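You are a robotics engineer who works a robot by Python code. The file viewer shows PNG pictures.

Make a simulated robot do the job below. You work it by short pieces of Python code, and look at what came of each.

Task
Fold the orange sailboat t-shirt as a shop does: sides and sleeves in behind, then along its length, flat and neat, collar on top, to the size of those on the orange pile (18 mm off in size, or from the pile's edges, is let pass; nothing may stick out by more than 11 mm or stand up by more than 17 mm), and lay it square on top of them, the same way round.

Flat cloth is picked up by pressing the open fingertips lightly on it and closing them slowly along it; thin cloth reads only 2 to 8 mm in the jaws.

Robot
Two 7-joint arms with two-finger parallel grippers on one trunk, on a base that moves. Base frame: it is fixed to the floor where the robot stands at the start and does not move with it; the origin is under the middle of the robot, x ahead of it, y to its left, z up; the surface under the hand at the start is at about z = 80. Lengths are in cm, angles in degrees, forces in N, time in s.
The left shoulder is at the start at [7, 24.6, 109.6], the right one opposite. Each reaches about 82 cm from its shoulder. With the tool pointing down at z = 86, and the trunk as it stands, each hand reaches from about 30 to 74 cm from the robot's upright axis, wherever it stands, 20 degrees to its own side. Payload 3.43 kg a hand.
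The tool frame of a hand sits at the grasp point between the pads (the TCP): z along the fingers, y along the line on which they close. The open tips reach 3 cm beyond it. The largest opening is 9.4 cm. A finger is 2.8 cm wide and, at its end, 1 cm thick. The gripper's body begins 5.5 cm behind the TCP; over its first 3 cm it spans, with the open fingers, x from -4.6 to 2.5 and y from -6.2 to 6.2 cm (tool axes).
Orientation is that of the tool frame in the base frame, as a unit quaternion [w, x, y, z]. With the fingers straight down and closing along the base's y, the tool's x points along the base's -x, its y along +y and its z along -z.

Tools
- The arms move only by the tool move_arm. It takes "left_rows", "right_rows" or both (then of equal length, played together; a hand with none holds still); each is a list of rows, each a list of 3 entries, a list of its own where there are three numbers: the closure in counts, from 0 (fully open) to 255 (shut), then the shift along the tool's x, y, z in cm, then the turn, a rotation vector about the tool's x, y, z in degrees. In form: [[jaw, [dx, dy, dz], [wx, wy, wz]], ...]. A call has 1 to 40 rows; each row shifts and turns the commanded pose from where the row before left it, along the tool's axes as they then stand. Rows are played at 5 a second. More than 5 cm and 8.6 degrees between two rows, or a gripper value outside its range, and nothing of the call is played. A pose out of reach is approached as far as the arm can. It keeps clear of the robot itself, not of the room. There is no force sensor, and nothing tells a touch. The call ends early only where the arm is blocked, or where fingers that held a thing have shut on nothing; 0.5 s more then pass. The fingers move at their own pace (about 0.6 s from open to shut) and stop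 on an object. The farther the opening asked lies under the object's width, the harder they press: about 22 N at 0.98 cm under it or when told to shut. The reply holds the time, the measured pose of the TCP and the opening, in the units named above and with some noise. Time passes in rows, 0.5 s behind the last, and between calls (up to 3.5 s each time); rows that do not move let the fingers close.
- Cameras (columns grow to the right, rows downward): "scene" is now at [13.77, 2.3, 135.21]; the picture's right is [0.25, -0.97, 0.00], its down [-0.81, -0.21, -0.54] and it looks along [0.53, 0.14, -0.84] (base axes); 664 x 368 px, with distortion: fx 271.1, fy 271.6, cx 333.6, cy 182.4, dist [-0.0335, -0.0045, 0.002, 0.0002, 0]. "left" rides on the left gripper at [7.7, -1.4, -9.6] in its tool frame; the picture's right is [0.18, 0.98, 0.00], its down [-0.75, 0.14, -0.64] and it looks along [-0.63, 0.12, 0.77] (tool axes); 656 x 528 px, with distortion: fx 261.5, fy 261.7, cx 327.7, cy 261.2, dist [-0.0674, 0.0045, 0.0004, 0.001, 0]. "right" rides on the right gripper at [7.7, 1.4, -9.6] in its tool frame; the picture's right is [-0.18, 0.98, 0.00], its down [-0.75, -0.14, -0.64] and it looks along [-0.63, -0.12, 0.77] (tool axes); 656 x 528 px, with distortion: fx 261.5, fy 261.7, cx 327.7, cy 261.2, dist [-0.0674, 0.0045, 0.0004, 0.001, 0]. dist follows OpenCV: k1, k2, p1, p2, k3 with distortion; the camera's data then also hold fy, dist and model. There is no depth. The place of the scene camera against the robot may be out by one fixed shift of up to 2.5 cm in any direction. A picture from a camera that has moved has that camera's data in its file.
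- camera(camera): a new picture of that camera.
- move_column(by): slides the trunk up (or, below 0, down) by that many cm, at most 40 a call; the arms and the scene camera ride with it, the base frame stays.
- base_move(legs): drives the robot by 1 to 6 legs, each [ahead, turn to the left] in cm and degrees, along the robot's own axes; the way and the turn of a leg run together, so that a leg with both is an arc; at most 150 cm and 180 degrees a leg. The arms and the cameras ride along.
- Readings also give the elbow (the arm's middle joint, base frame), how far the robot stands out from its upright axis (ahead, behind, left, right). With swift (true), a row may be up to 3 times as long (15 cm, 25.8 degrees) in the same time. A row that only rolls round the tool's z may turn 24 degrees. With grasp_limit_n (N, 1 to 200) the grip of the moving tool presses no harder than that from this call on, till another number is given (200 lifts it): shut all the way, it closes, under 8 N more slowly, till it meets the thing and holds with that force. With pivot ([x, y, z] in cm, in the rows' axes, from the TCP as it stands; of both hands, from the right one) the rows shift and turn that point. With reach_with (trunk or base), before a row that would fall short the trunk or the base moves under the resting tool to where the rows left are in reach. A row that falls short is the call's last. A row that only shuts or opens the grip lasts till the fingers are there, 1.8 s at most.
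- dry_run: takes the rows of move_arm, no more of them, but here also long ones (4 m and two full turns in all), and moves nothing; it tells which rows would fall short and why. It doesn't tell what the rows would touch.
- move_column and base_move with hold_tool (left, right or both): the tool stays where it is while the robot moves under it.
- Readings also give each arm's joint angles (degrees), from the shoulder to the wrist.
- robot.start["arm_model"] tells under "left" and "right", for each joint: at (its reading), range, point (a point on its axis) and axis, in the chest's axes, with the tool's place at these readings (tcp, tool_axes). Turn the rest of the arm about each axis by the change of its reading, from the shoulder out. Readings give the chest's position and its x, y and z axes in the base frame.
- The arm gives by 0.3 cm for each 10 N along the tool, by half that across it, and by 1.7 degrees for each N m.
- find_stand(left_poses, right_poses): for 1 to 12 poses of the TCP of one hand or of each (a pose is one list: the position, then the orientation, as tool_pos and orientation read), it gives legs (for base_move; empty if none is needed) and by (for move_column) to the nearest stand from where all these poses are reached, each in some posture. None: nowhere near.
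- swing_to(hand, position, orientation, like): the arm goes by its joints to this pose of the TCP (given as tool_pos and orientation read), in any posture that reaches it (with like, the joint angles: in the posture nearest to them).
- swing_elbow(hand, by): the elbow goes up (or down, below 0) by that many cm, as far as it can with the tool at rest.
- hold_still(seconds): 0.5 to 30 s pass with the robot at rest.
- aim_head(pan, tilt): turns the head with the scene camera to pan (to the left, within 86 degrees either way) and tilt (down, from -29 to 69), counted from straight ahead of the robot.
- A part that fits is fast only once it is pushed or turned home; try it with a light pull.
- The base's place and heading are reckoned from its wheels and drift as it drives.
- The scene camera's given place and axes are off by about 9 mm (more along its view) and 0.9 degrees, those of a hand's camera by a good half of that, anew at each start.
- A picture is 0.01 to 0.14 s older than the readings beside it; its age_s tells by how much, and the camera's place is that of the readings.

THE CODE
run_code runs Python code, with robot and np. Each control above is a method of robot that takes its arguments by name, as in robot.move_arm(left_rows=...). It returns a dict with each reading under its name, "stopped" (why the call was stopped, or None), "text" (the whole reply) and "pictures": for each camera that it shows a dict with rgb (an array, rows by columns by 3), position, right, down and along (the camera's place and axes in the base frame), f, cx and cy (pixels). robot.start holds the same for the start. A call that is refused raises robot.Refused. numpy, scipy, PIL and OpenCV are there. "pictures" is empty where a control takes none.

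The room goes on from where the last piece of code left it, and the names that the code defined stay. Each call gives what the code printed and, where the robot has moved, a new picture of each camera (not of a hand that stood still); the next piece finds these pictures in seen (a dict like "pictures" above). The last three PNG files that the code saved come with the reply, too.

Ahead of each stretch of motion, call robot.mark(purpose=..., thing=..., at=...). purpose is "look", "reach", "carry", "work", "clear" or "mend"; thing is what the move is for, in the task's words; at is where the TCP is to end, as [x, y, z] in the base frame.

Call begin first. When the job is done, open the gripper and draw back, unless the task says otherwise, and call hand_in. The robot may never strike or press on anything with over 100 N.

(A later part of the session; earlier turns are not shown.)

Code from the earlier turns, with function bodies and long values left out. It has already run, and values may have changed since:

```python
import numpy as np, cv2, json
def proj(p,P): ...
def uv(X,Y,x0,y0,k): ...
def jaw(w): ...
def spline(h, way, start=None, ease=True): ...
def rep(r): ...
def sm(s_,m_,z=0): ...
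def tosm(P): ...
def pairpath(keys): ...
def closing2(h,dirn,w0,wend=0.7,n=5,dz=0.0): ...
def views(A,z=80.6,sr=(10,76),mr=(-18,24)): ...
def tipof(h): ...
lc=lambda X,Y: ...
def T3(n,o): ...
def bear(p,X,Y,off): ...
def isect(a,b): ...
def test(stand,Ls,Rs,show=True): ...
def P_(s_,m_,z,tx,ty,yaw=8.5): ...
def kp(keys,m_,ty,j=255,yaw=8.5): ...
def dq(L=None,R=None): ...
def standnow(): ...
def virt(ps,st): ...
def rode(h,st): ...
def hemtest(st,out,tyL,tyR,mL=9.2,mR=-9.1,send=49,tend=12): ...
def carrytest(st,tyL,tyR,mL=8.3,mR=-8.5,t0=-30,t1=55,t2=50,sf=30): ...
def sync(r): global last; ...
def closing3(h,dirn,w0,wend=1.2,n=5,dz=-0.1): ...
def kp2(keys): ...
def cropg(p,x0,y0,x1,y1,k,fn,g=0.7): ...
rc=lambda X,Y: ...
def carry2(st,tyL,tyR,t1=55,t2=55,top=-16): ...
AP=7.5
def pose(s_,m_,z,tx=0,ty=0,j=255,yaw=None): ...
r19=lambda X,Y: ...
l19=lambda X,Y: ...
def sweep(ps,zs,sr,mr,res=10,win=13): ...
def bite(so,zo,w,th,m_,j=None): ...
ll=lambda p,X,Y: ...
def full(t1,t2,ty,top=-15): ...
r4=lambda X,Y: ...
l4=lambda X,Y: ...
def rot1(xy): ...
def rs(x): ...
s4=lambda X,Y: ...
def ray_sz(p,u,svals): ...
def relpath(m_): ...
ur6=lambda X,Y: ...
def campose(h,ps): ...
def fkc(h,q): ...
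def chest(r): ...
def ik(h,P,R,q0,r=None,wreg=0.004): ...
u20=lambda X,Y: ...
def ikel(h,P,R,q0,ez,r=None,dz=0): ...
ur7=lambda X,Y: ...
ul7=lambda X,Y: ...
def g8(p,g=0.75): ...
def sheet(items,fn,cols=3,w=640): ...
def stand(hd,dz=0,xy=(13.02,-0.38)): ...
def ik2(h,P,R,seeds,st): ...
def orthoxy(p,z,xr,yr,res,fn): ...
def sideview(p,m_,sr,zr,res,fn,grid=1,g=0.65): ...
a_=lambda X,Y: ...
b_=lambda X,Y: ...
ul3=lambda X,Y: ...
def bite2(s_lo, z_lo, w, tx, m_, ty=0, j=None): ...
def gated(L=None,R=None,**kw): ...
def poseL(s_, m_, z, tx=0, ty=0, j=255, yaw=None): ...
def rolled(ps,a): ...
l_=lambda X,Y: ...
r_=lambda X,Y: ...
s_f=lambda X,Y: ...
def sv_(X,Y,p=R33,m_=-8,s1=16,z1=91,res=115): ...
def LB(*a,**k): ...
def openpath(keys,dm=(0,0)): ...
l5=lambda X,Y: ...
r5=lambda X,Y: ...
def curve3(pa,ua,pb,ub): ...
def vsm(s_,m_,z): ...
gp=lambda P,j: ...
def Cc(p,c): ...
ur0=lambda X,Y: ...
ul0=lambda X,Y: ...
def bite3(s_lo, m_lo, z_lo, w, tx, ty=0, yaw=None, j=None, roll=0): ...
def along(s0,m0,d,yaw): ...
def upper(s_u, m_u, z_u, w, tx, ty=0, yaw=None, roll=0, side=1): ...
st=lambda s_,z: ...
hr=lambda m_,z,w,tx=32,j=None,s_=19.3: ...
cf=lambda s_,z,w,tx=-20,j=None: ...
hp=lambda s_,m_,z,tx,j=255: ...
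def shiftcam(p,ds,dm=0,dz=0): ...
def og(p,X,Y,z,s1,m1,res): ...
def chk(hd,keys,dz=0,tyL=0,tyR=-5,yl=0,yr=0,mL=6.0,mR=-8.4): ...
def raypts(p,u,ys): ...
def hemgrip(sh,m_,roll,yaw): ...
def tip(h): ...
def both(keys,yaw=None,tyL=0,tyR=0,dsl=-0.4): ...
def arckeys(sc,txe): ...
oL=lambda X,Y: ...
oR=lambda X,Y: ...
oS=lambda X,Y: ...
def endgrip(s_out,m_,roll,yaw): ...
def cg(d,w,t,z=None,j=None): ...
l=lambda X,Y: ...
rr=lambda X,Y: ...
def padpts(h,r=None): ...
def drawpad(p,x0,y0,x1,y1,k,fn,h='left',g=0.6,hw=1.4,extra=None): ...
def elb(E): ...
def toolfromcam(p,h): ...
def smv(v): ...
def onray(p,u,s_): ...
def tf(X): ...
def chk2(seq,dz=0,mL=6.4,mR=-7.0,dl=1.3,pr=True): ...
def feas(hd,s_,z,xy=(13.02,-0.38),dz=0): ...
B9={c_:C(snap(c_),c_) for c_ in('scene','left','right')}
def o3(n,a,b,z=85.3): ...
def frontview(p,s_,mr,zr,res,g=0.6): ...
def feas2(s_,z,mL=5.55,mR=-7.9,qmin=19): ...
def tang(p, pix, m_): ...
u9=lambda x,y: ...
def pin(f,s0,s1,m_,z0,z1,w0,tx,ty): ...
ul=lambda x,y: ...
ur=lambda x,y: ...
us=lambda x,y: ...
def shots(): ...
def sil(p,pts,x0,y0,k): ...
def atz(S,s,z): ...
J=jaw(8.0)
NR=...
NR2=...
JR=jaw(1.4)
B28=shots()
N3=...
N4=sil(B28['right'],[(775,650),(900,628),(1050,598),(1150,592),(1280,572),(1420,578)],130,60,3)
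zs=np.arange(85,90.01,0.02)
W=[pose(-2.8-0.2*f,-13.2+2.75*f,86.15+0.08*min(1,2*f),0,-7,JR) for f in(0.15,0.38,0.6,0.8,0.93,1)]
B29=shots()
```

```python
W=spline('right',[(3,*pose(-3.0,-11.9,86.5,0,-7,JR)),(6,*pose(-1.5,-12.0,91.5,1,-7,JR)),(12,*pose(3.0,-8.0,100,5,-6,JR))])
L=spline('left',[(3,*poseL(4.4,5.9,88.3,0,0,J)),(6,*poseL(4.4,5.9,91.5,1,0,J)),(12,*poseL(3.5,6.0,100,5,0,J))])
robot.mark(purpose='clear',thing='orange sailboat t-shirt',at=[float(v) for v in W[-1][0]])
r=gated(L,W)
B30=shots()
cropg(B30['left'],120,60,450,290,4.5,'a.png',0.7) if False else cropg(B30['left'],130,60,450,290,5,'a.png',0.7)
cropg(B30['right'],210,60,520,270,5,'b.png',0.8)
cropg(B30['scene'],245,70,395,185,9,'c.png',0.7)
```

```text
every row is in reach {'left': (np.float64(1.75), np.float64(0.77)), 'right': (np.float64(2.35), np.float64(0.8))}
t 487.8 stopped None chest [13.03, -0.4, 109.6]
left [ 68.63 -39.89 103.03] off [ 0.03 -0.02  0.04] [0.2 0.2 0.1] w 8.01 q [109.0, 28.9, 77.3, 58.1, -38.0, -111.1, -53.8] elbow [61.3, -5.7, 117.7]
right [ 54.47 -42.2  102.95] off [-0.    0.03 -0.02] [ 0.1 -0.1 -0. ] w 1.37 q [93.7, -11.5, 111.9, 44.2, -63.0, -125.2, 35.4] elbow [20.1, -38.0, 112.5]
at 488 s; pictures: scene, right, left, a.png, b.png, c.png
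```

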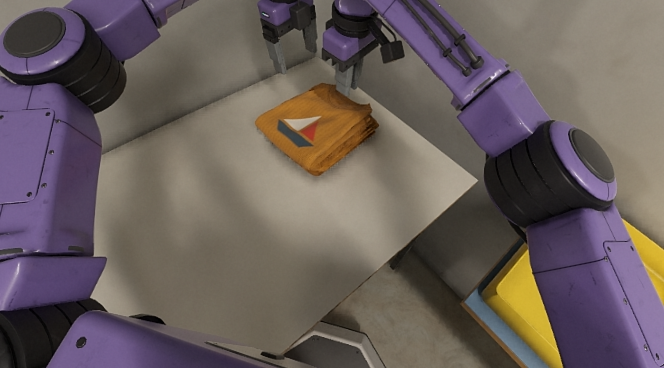

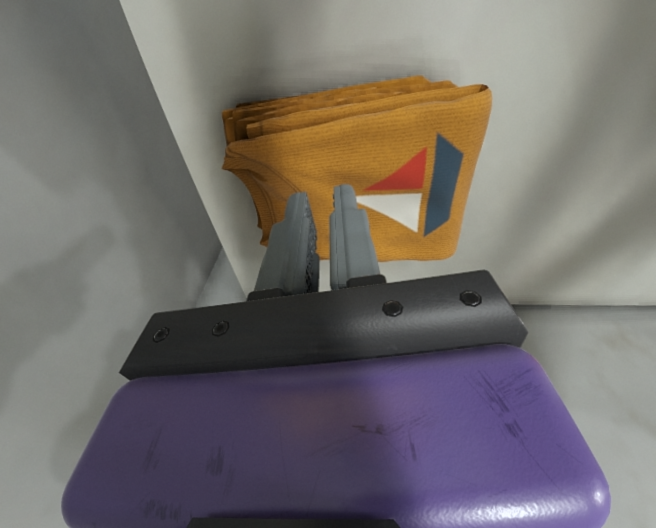

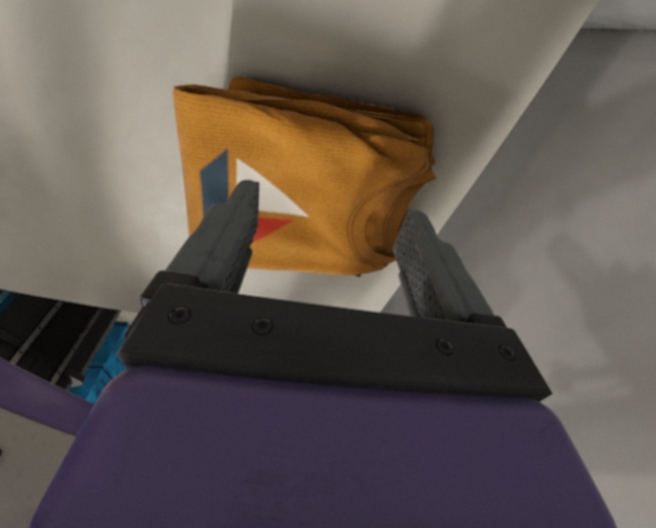

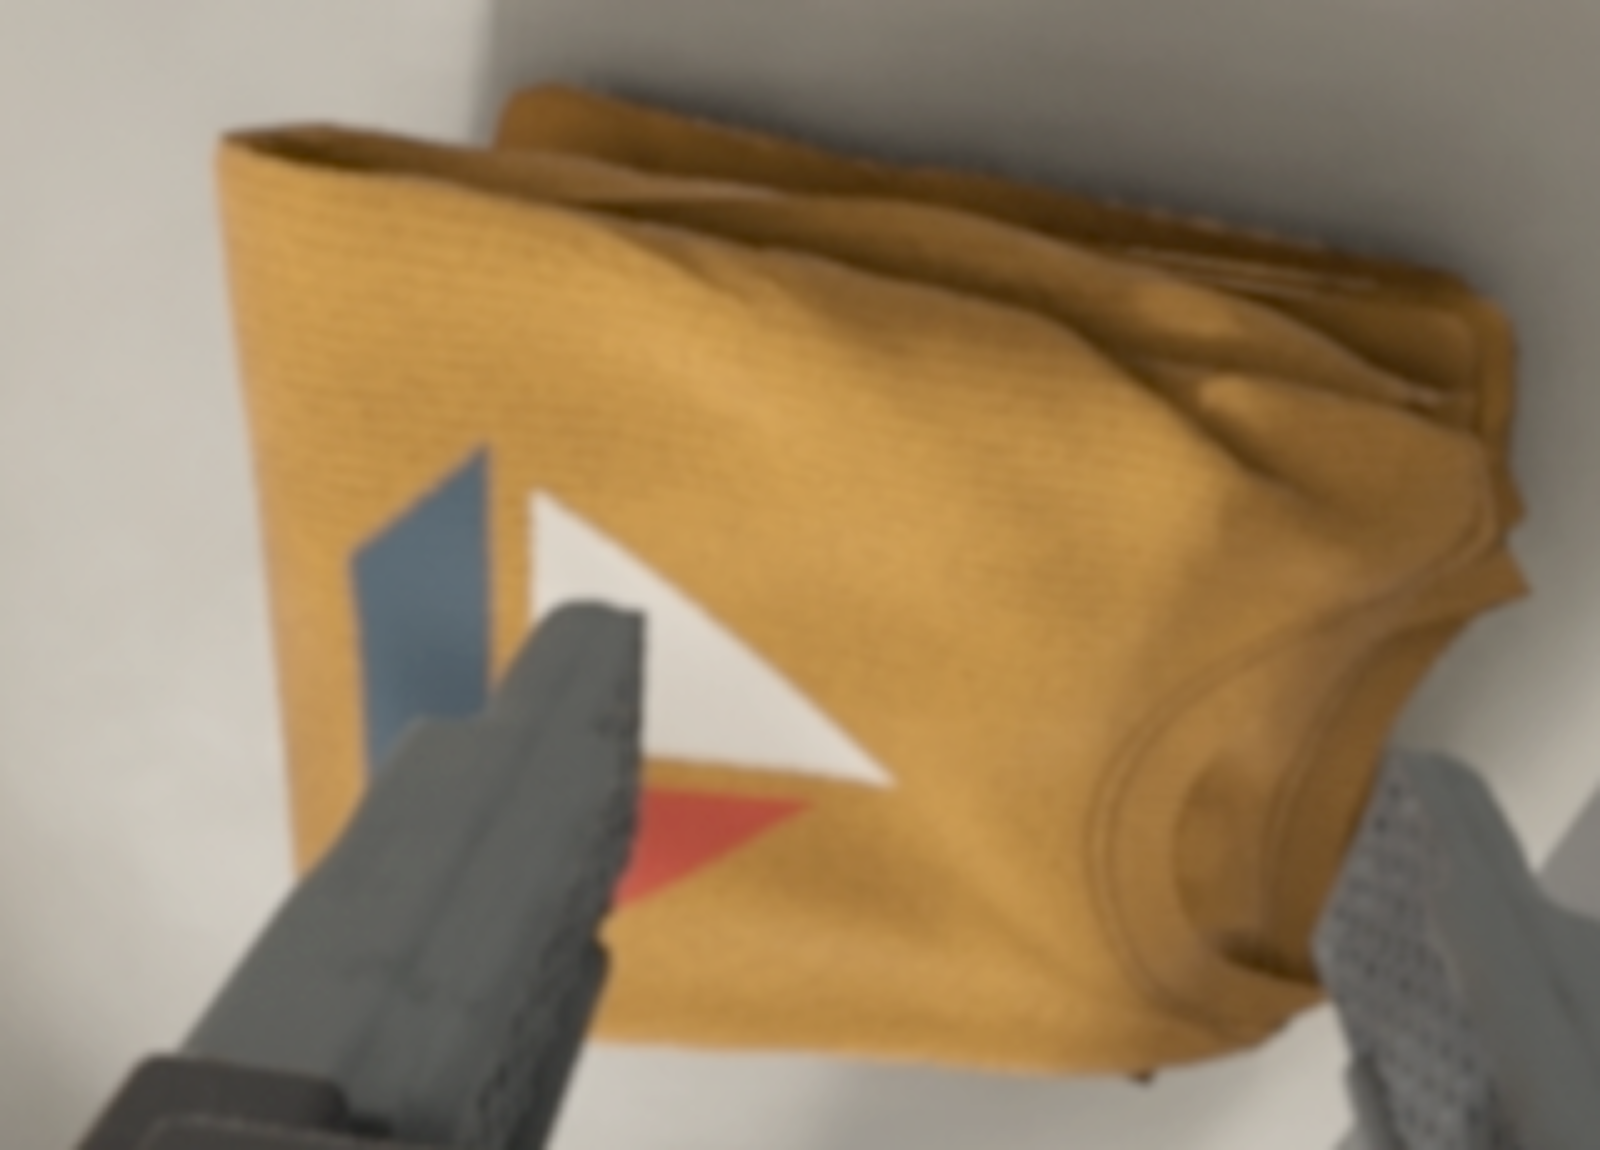

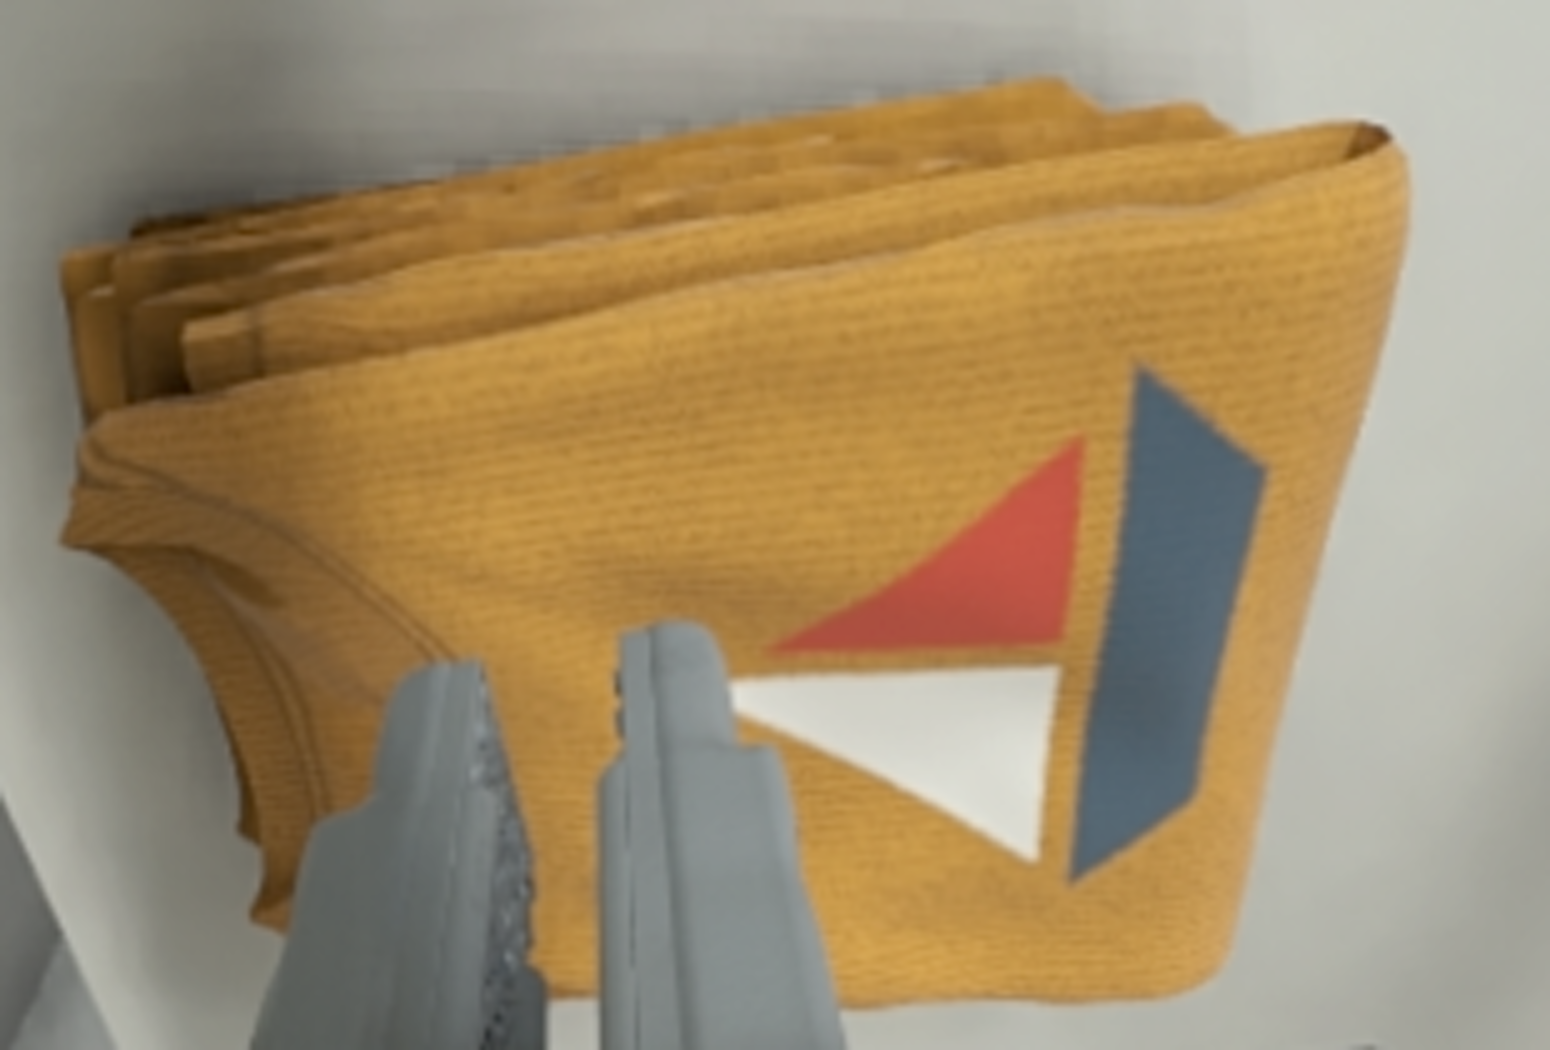

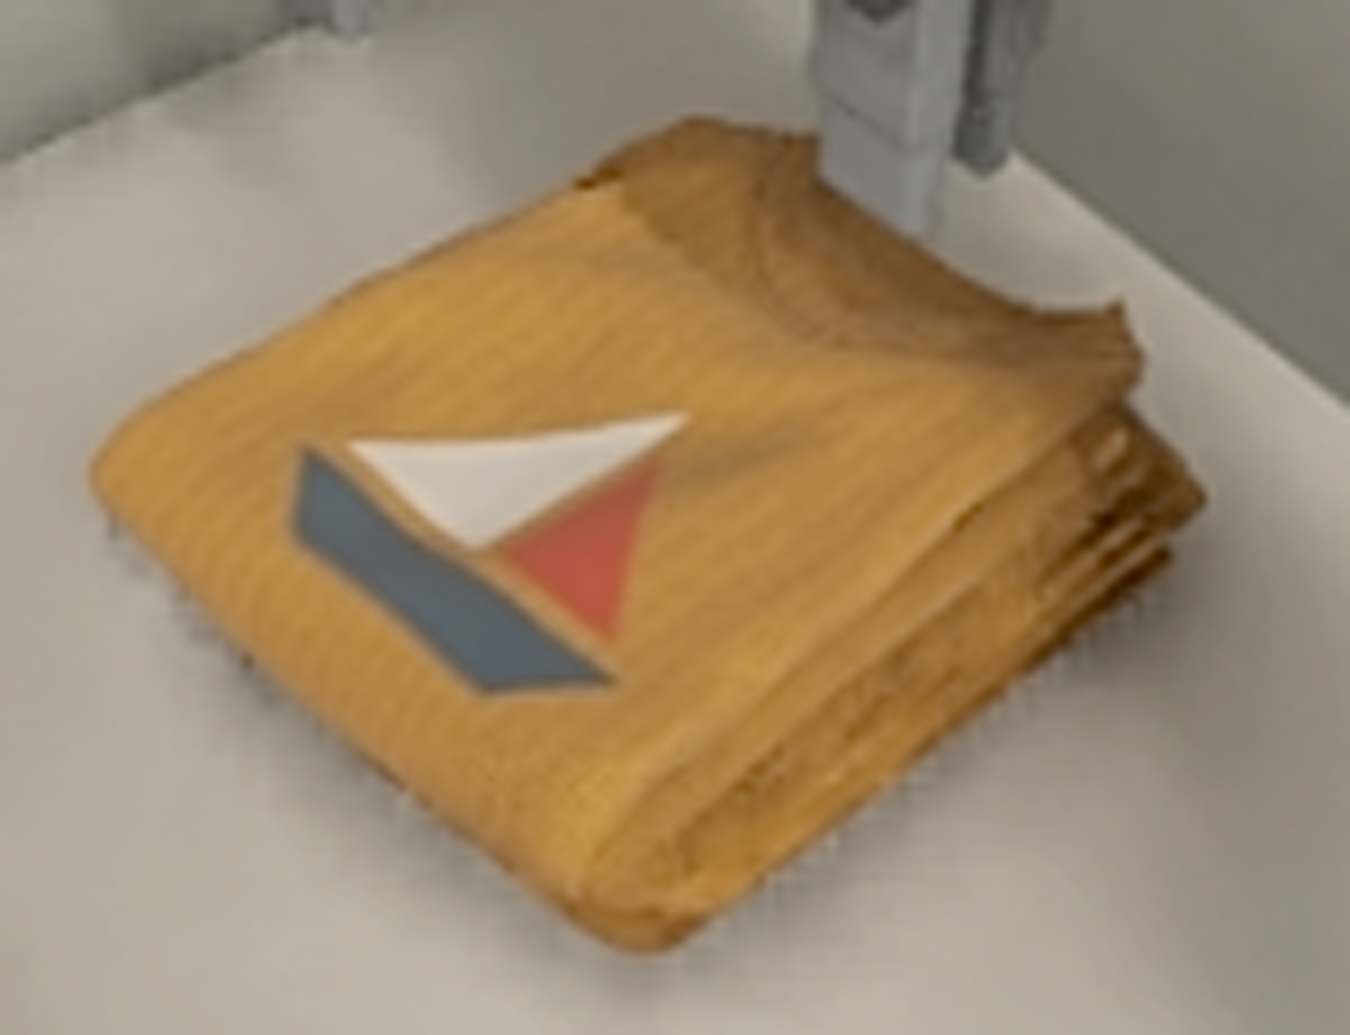

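```python
pl,pr,ps=B30['left'],B30['right'],B30['scene']
Lu=lambda X,Y:(pl,uv(X,Y,130,60,5)); Ru=lambda X,Y:(pr,uv(X,Y,210,60,5)); Su=lambda X,Y:(ps,uv(X,Y,245,70,9))
T3('hull far top',[Lu(488,438),Ru(1070,888),Su(303,442)])
T3('hull far bot',[Lu(351,555),Ru(1197,797),Su(292,535)])
T3('sail far',[Lu(533,485),Ru(1038,865),Su(345,440)])
T3('sail top',[Lu(900,788),Su(692,412)])
T3('red top',[Lu(815,802),Ru(762,652),Su(662,455)])
T3('red near',[Ru(1085,433),Su(612,650)])
T3('hull near',[Ru(1137,360),Su(618,685)])
T3('far tip',[Lu(1530,595),Ru(250,917)])
T3('near tip',[Ru(60,542),Su(1122,300)])
SL=sil(pl,[(225,140),(300,165),(430,178),(570,207),(700,235),(800,255),(900,283),(1040,318),(1120,360),(1220,372),(1350,400),(1470,437)],130,60,5)
SLr=sil(pl,[(1040,318),(1120,370),(1230,462),(1320,505)],130,60,5)
SL3=sil(pl,[(230,132),(320,124),(450,145),(600,160),(750,192),(900,200),(1000,222),(1150,268),(1280,318),(1400,385),(1465,395)],130,60,5)
NR=sil(pr,[(105,415),(200,393),(330,368),(520,332),(700,288),(850,265),(1000,230),(1120,208),(1220,205),(1340,170)],210,60,5)
NR2=sil(pr,[(185,324),(260,305),(350,283),(450,258),(600,237),(750,212),(900,183),(1050,160),(1240,135),(1360,120)],210,60,5)
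SR=sil(pr,[(550,997),(600,997),(850,1007),(1000,1000),(1100,1003),(1180,995)],210,60,5)
SS=sil(ps,[(95,465),(150,400),(250,347),(350,290),(450,240),(575,185),(620,152),(690,118)],245,70,9)
NL=sil(pl,[(600,1040),(750,1048),(900,1060),(1050,1075),(1150,1068),(1250,1047)],130,60,5)
for s in(14,12,10,8,6,4,2,0,-2,-4,-6):
    print(s,'far top %.2f %.2f low %.2f | near top %.2f low %.2f |'%(atz(SL,s,88),atz(SL,s,89),atz(SL3,s,86.8),atz(NR,s,88.2),atz(NR2,s,86.7)),
      ' | '.join(n+' '+' '.join('%5.2f'%atz(S,s,z) for z in zs) for n,S,zs in(('R',SR,(88.5,89,89.5,90)),('S',SS,(88.5,89,89.5,90)),('NL',NL,(88,88.5,89,89.5)))))
```

```text
hull far top [11.37  4.99] z 89.06 err 0.5
hull far bot [13.82  2.59] z 89.16 err 0.4
sail far [10.61  4.25] z 89.03 err 0.7
sail top [ 3.28 -1.22] z 88.48 err 0.4
red top [ 4.98 -1.8 ] z 88.49 err 0.7
red near [10.92 -5.83] z 89.0 err 1.0
hull near [11.7  -6.93] z 89.14 err 0.2
far tip [-9.15  4.78] z 87.39 err 0.5
near tip [-9.15 -6.15] z 87.52 err 0.2
14 far top 8.59 8.75 low 9.01 | near top -9.06 low -9.50 | R  9.71  9.15  8.58   nan | S  9.16  8.75  8.35  7.95 | NL   nan   nan   nan   nan
12 far top 8.65 8.84 low 9.03 | near top -9.04 low -9.54 | R  9.66  9.12  8.59  8.05 | S  9.48  8.95  8.42  7.89 | NL   nan   nan   nan   nan
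10 far top 8.58 8.76 low 9.16 | near top -9.05 low -9.57 | R  9.31  8.78  8.24  7.71 | S  9.25  8.72  8.20  7.68 | NL   nan   nan   nan   nan
8 far top 8.50 8.69 low 9.11 | near top -8.93 low -9.58 | R  9.20  8.66  8.11  7.56 | S  9.08  8.57  8.05  7.54 | NL -9.52 -9.07 -8.61 -8.15
6 far top 8.43 8.62 low 9.28 | near top -8.88 low -9.54 | R  9.07  8.52  7.98  7.43 | S  8.92  8.38  7.84  7.30 | NL -9.42 -8.96 -8.50 -8.05
4 far top 8.29 8.48 low 9.40 | near top -8.87 low -9.56 | R  8.69  8.15  7.60  7.06 | S  8.63  8.09  7.55  7.01 | NL -9.39 -8.93 -8.47 -8.01
2 far top 8.12 8.27 low 9.29 | near top -8.74 low -9.61 | R  8.32  7.77  7.23  6.68 | S  8.29  7.72  7.16  6.60 | NL -9.36 -8.91 -8.45 -7.99
0 far top 7.84 8.07 low 9.10 | near top -8.70 low -9.69 | R  7.94  7.40  6.85  6.32 | S  7.87  7.31  6.75  6.21 | NL -9.39 -8.94 -8.48 -8.02
-2 far top 7.91 8.12 low 8.83 | near top -8.70 low -9.61 | R   nan   nan   nan   nan | S  7.68  7.23  6.78  6.28 | NL -9.39 -8.90 -8.40 -7.91
-4 far top 7.87 8.05 low 8.35 | near top -8.71 low -9.55 | R   nan   nan   nan   nan | S  7.60  7.06  6.51  5.97 | NL -8.96 -8.46 -7.97 -7.43
-6 far top 7.72 nan low 8.17 | near top -8.68 low nan | R   nan   nan   nan   nan | S   nan   nan   nan   nan | NL -8.19 -7.65 -7.11 -6.57
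at 488 s; pictures: none, as the robot has not moved
```

```python
def atm(S,m,z):
    A,B=S; Q=A+(B-A)*(z-87)/4; o=np.argsort(Q[:,1]); 
    return np.interp(m,Q[o,1],Q[o,0],left=np.nan,right=np.nan)
def edgepts(p,z,m_list,s0,s1):
    # outline of the orange against the table along s, sub-pixel
    out=[]
    for m in m_list:
        ss=np.arange(s0,s1,0.02*np.sign(s1-s0)); U=proj(p,np.array([sm(s,m,z) for s in ss])).astype(np.float32)
        c=cv2.remap(p['rgb'].astype(np.float32),U[None,:,0],U[None,:,1],cv2.INTER_LINEAR)[0]
        v=c[:,2]; a,b=v[:15].mean(),v[-15:].mean(); i=np.argmax((v-a)/(b-a)>0.5); out.append(round(ss[i],2))
    return out
ml=[7,5,3,1,-1,-3,-5,-7,-8]
for n,p in(('L',pl),('R',pr),('S',ps)):
    for z in(87.2,87.8): print(n,z,edgepts(p,z,ml,15.0,17.3))
for n in B9: 
    print('pile',n,edgepts(B9[n],85.4,[-3,-5,-7,-8],14.7,17.0))
for tx,ty in((0,10),(0,5),(5,10),(10,10),(0,0)):
    Wl=spline('left',[(6,*poseL(2.8,11.6,92,tx,ty,jaw(3))),(10,*poseL(2.5,11.6,86.1,tx,ty,jaw(3)))])
    print(tx,ty,dq(Wl,None)[:150])
```

```text
L 87.2 [np.float64(16.14), np.float64(16.14), np.float64(16.1), np.float64(16.14), np.float64(16.22), np.float64(16.3), np.float64(16.42), np.float64(16.92), np.float64(16.36)]
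L 87.8 [np.float64(15.9), np.float64(15.9), np.float64(15.86), np.float64(15.92), np.float64(16.0), np.float64(16.1), np.float64(16.22), np.float64(16.96), np.float64(15.44)]
R 87.2 [np.float64(16.08), np.float64(16.04), np.float64(16.04), np.float64(16.1), np.float64(16.2), np.float64(16.3), np.float64(16.5), np.float64(16.58), np.float64(16.54)]
R 87.8 [np.float64(15.82), np.float64(15.8), np.float64(15.78), np.float64(15.84), np.float64(15.92), np.float64(16.02), np.float64(16.2), np.float64(16.3), np.float64(16.32)]
S 87.2 [np.float64(15.76), np.float64(16.04), np.float64(16.44), np.float64(16.54), np.float64(16.52), np.float64(16.68), np.float64(16.62), np.float64(16.5), np.float64(16.56)]
S 87.8 [np.float64(16.18), np.float64(16.18), np.float64(16.48), np.float64(16.86), np.float64(16.68), np.float64(16.84), np.float64(16.8), np.float64(16.78), np.float64(16.8)]
pile scene [np.float64(16.0), np.float64(16.06), np.float64(15.98), np.float64(16.04)]
pile left [np.float64(16.54), np.float64(15.76), np.float64(15.1), np.float64(16.6)]
pile right [np.float64(15.92), np.float64(15.96), np.float64(15.92), np.float64(15.94)]
0 10 left hand would fall short: row 6 (row 6: the arm is stretched; short by 0.9 cm and 1.0 degrees; no clear posture reaches the last pose from here; it 
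0 5 every row is in reach
5 10 every row is in reach
10 10 every row is in reach
0 0 every row is in reach
at 488 s; pictures: scene
```

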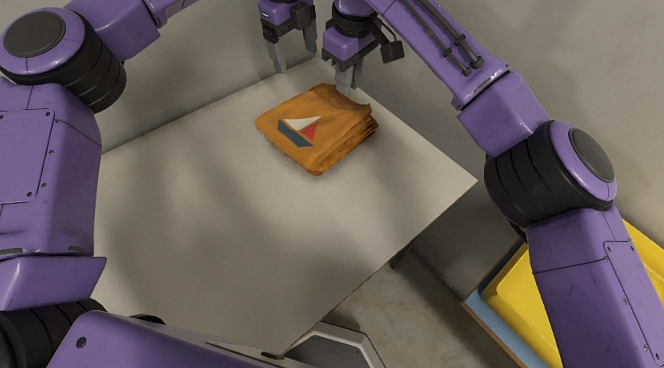

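```python
J3=jaw(3.0)
fl=lambda m,z: poseL(2.5,m,z,2,6,J3,AP-3)
fr=lambda m,z: pose(-0.5,m,z,0,-10,J3)
L=spline('left',[(6,*fl(11.7,92)),(10,*fl(11.7,86.4))],ease=True)+[fl(m,z) for m,z in((11.3,86.08),(10.8,86.1),(10.45,86.35),(10.1,86.63),(9.85,86.85),(9.85,86.85))]
W=spline('right',[(6,*fr(-12.1,92)),(10,*fr(-12.1,86.3))],ease=True)+[fr(m,z) for m,z in((-11.6,86.03),(-11.1,86.05),(-10.8,86.2),(-10.5,86.38),(-10.28,86.52),(-10.28,86.52))]
robot.mark(purpose='work',thing='orange sailboat t-shirt',at=[float(v) for v in L[-1][0]])
r=gated(L,W)
B31=shots()
cropg(B31['right'],130,60,650,330,3,'a.png',0.8)
cropg(B31['left'],20,60,540,330,3,'b.png',0.7)
cropg(B31['scene'],245,70,405,185,9,'c.png',0.7)
```

```text
every row is in reach {'left': (np.float64(2.25), np.float64(1.5)), 'right': (np.float64(2.17), np.float64(1.28))}
t 491.5 stopped None chest [13.03, -0.38, 109.5]
left [ 72.89 -40.5   89.88] off [ 0.01 -0.01  0.05] [ 0.1 -0.1 -0. ] w 3.05 q [94.5, 22.0, 74.8, 37.6, -38.6, -102.6, -75.4] elbow [60.0, -9.6, 110.9]
right [ 52.59 -46.31  89.46] off [ 0.09 -0.02 -0.01] [ 0.1  0.  -0. ] w 2.97 q [77.5, -1.1, 110.9, 53.1, -76.3, -107.9, 22.9] elbow [16.3, -41.6, 104.3]
at 492 s; pictures: scene, right, left, a.png, b.png, c.png
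```

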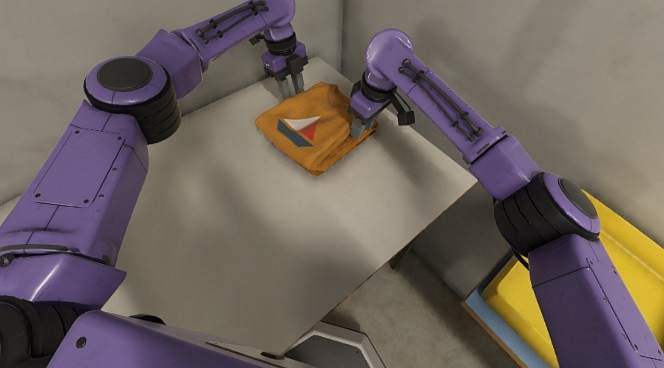

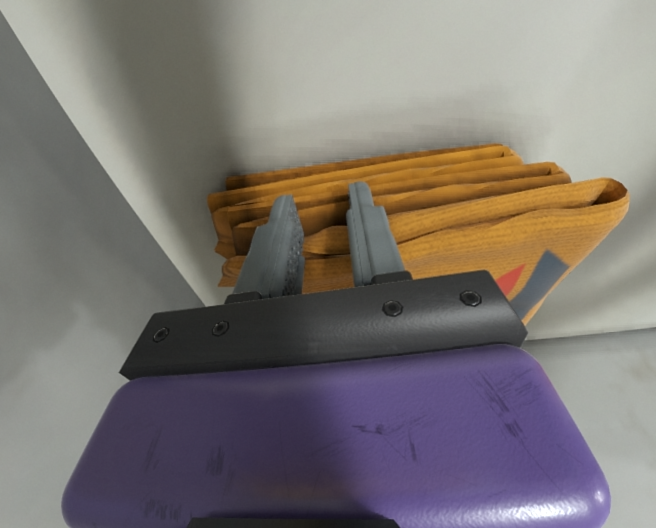

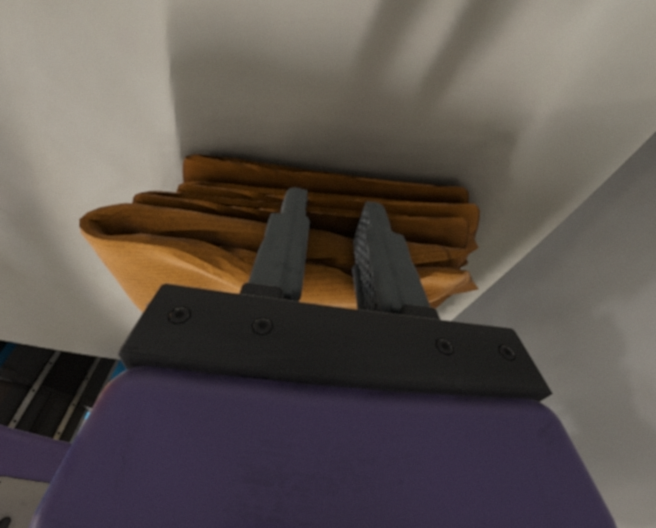

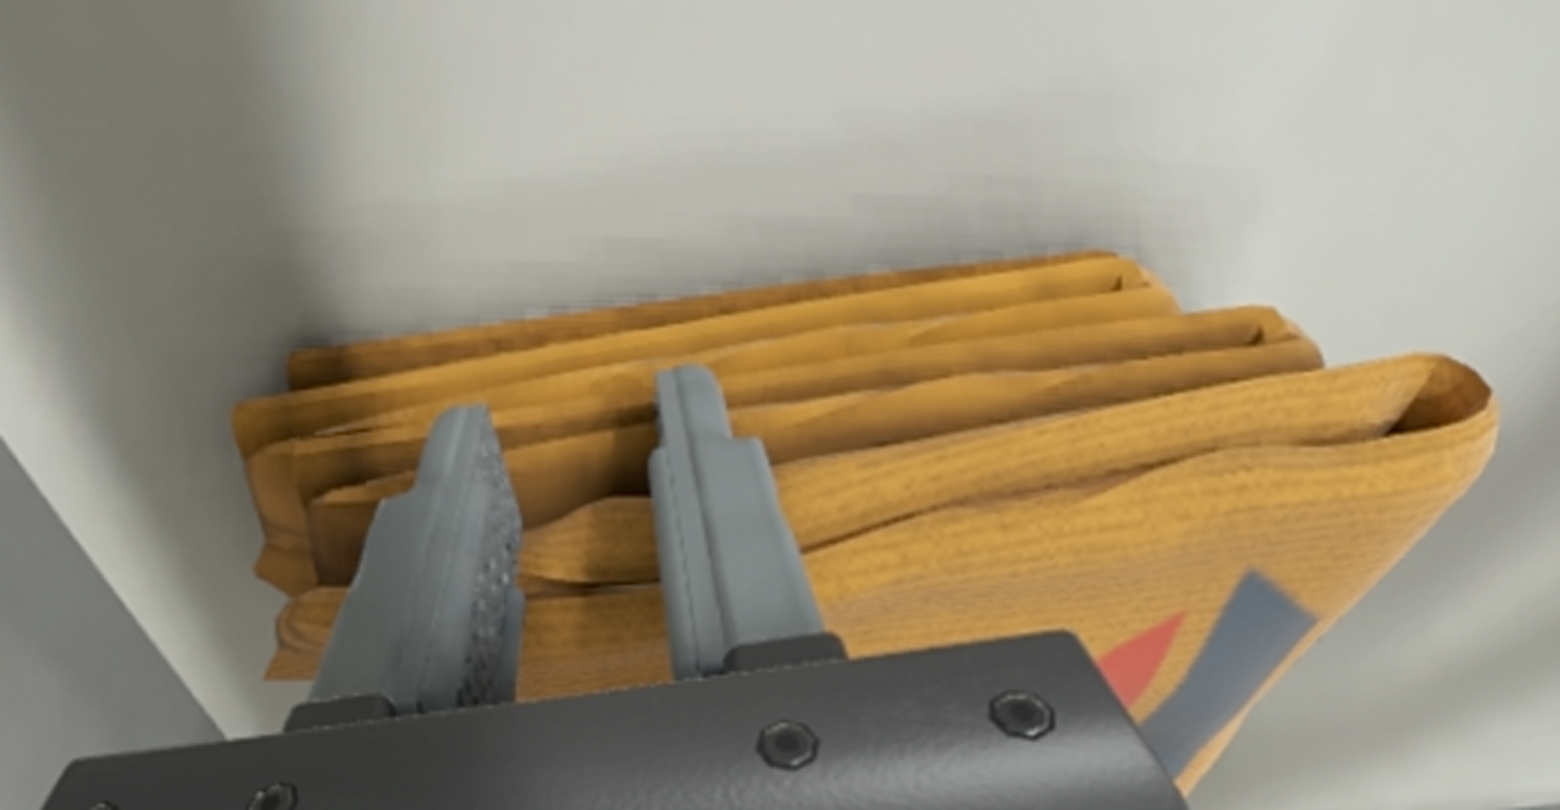

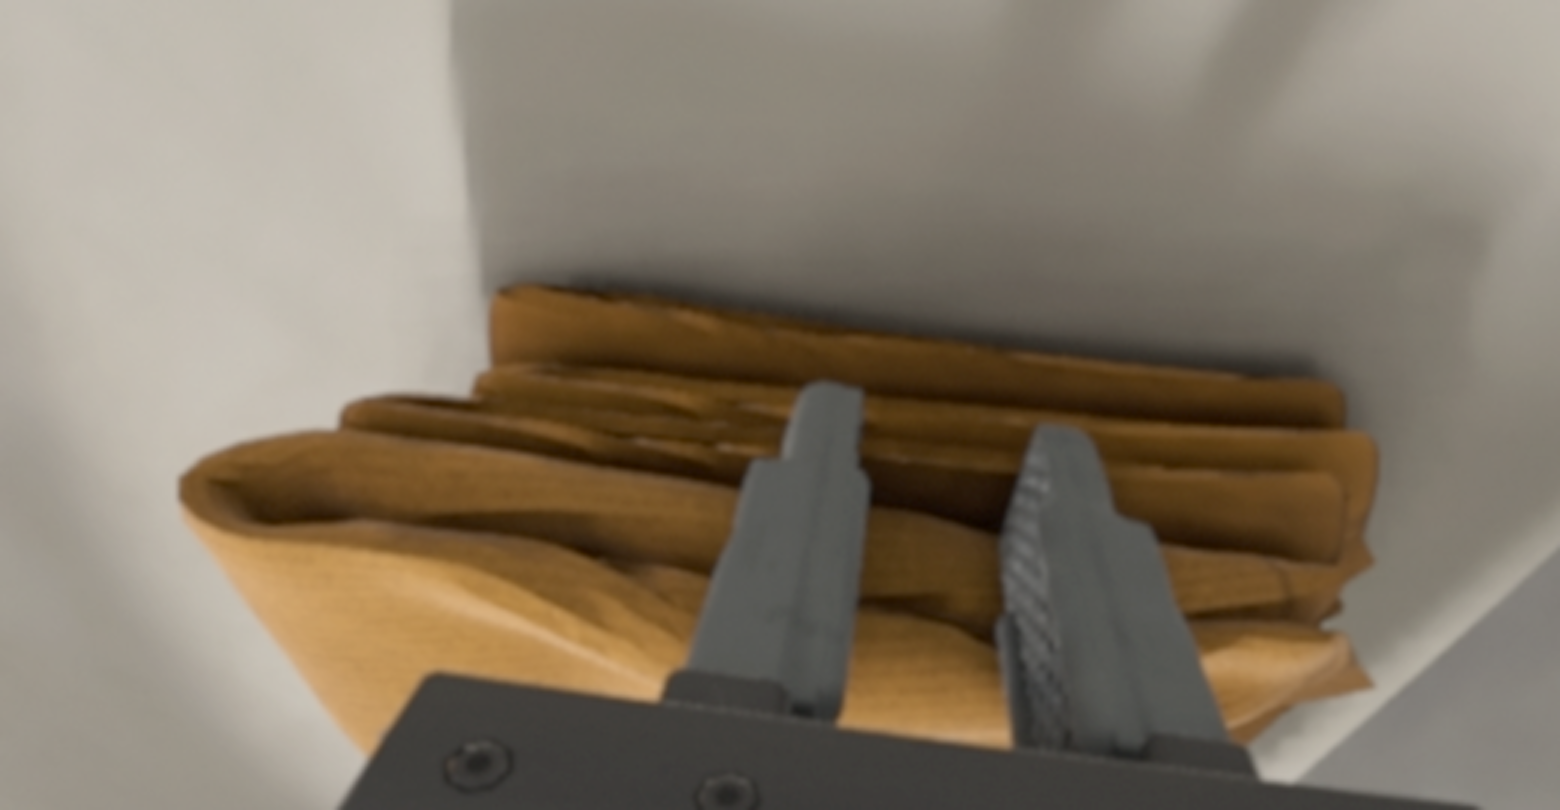

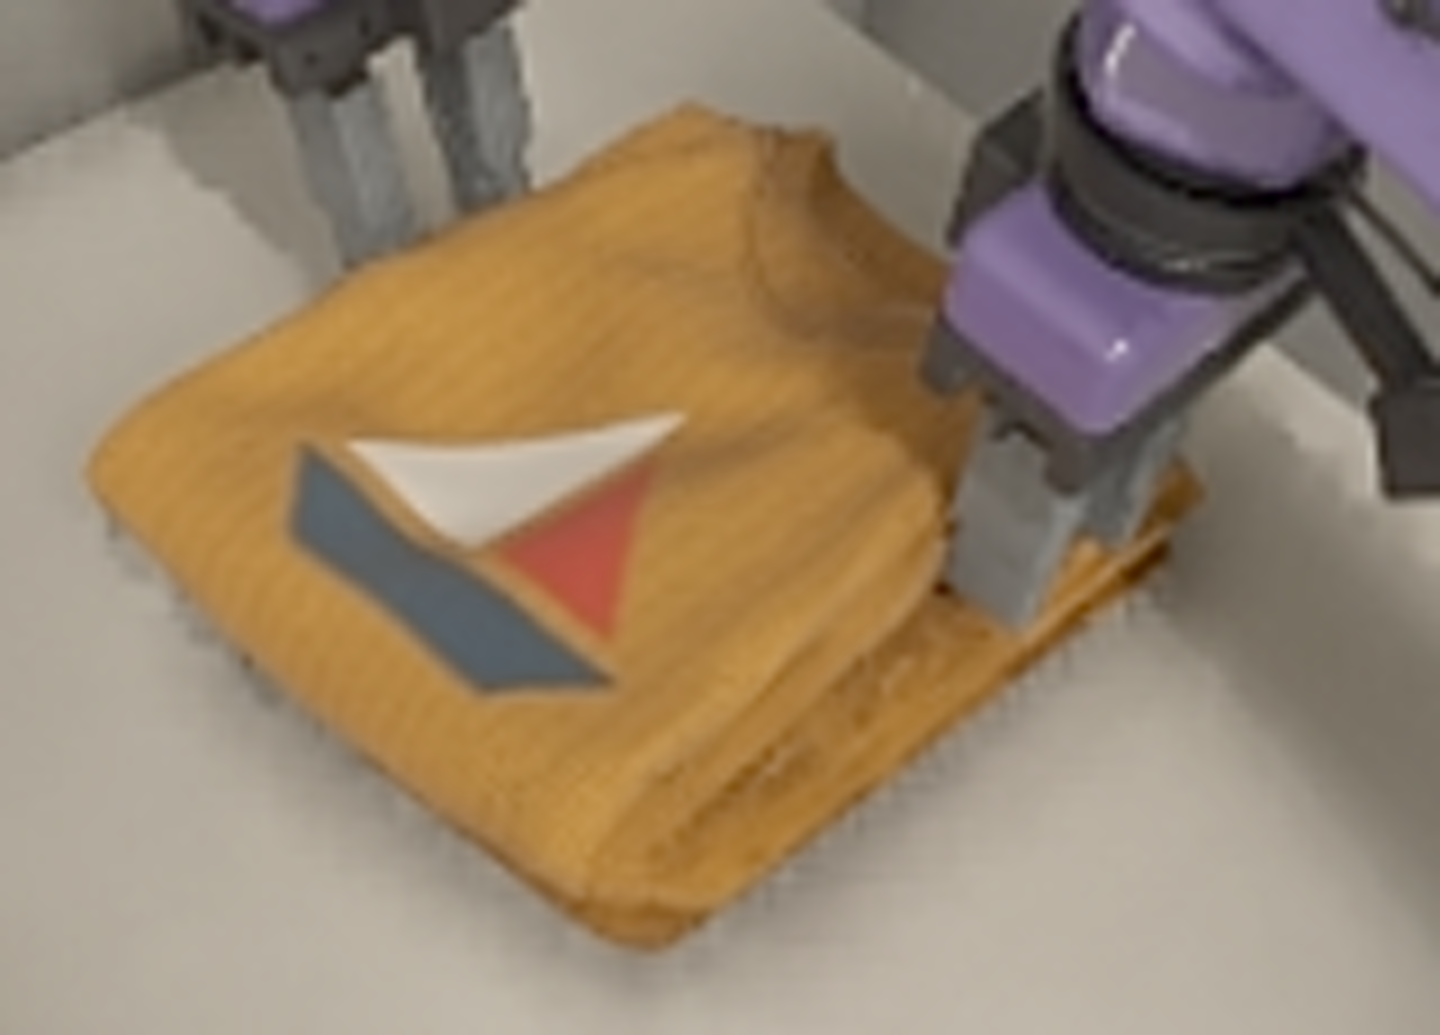

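```python
L=spline('left',[(3,*fl(11.1,86.9)),(6,*fl(11.0,91.8)),(12,*poseL(3.5,6.0,100,5,0,J3))])
W=spline('right',[(3,*fr(-11.6,86.6)),(6,*fr(-11.6,91.6)),(12,*pose(3.0,-8.0,100,5,-6,J3))])
robot.mark(purpose='clear',thing='orange sailboat t-shirt',at=[float(v) for v in L[-1][0]])
r=gated(L,W)
B32=shots()
cropg(B32['left'],130,60,450,290,5,'a.png',0.7)
cropg(B32['right'],210,60,520,270,5,'b.png',0.8)
cropg(B32['scene'],245,70,395,185,9,'c.png',0.7)
```

```text
every row is in reach {'left': (np.float64(2.24), np.float64(1.45)), 'right': (np.float64(2.28), np.float64(1.24))}
t 494.4 stopped None chest [13.03, -0.38, 109.52]
left [ 68.57 -39.88 103.01] off [-0.03 -0.01  0.02] [-0.  -0.1  0.2] w 3.05 q [110.1, 28.9, 75.4, 58.6, -37.4, -109.8, -54.3] elbow [61.2, -5.59, 118.0]
right [ 54.48 -42.26 102.91] off [ 0.01 -0.03 -0.06] [ 0.2 -0.1  0.2] w 2.97 q [94.6, -11.2, 110.2, 43.9, -61.7, -124.0, 34.5] elbow [20.0, -38.0, 112.8]
at 494 s; pictures: scene, right, left, a.png, b.png, c.png
```

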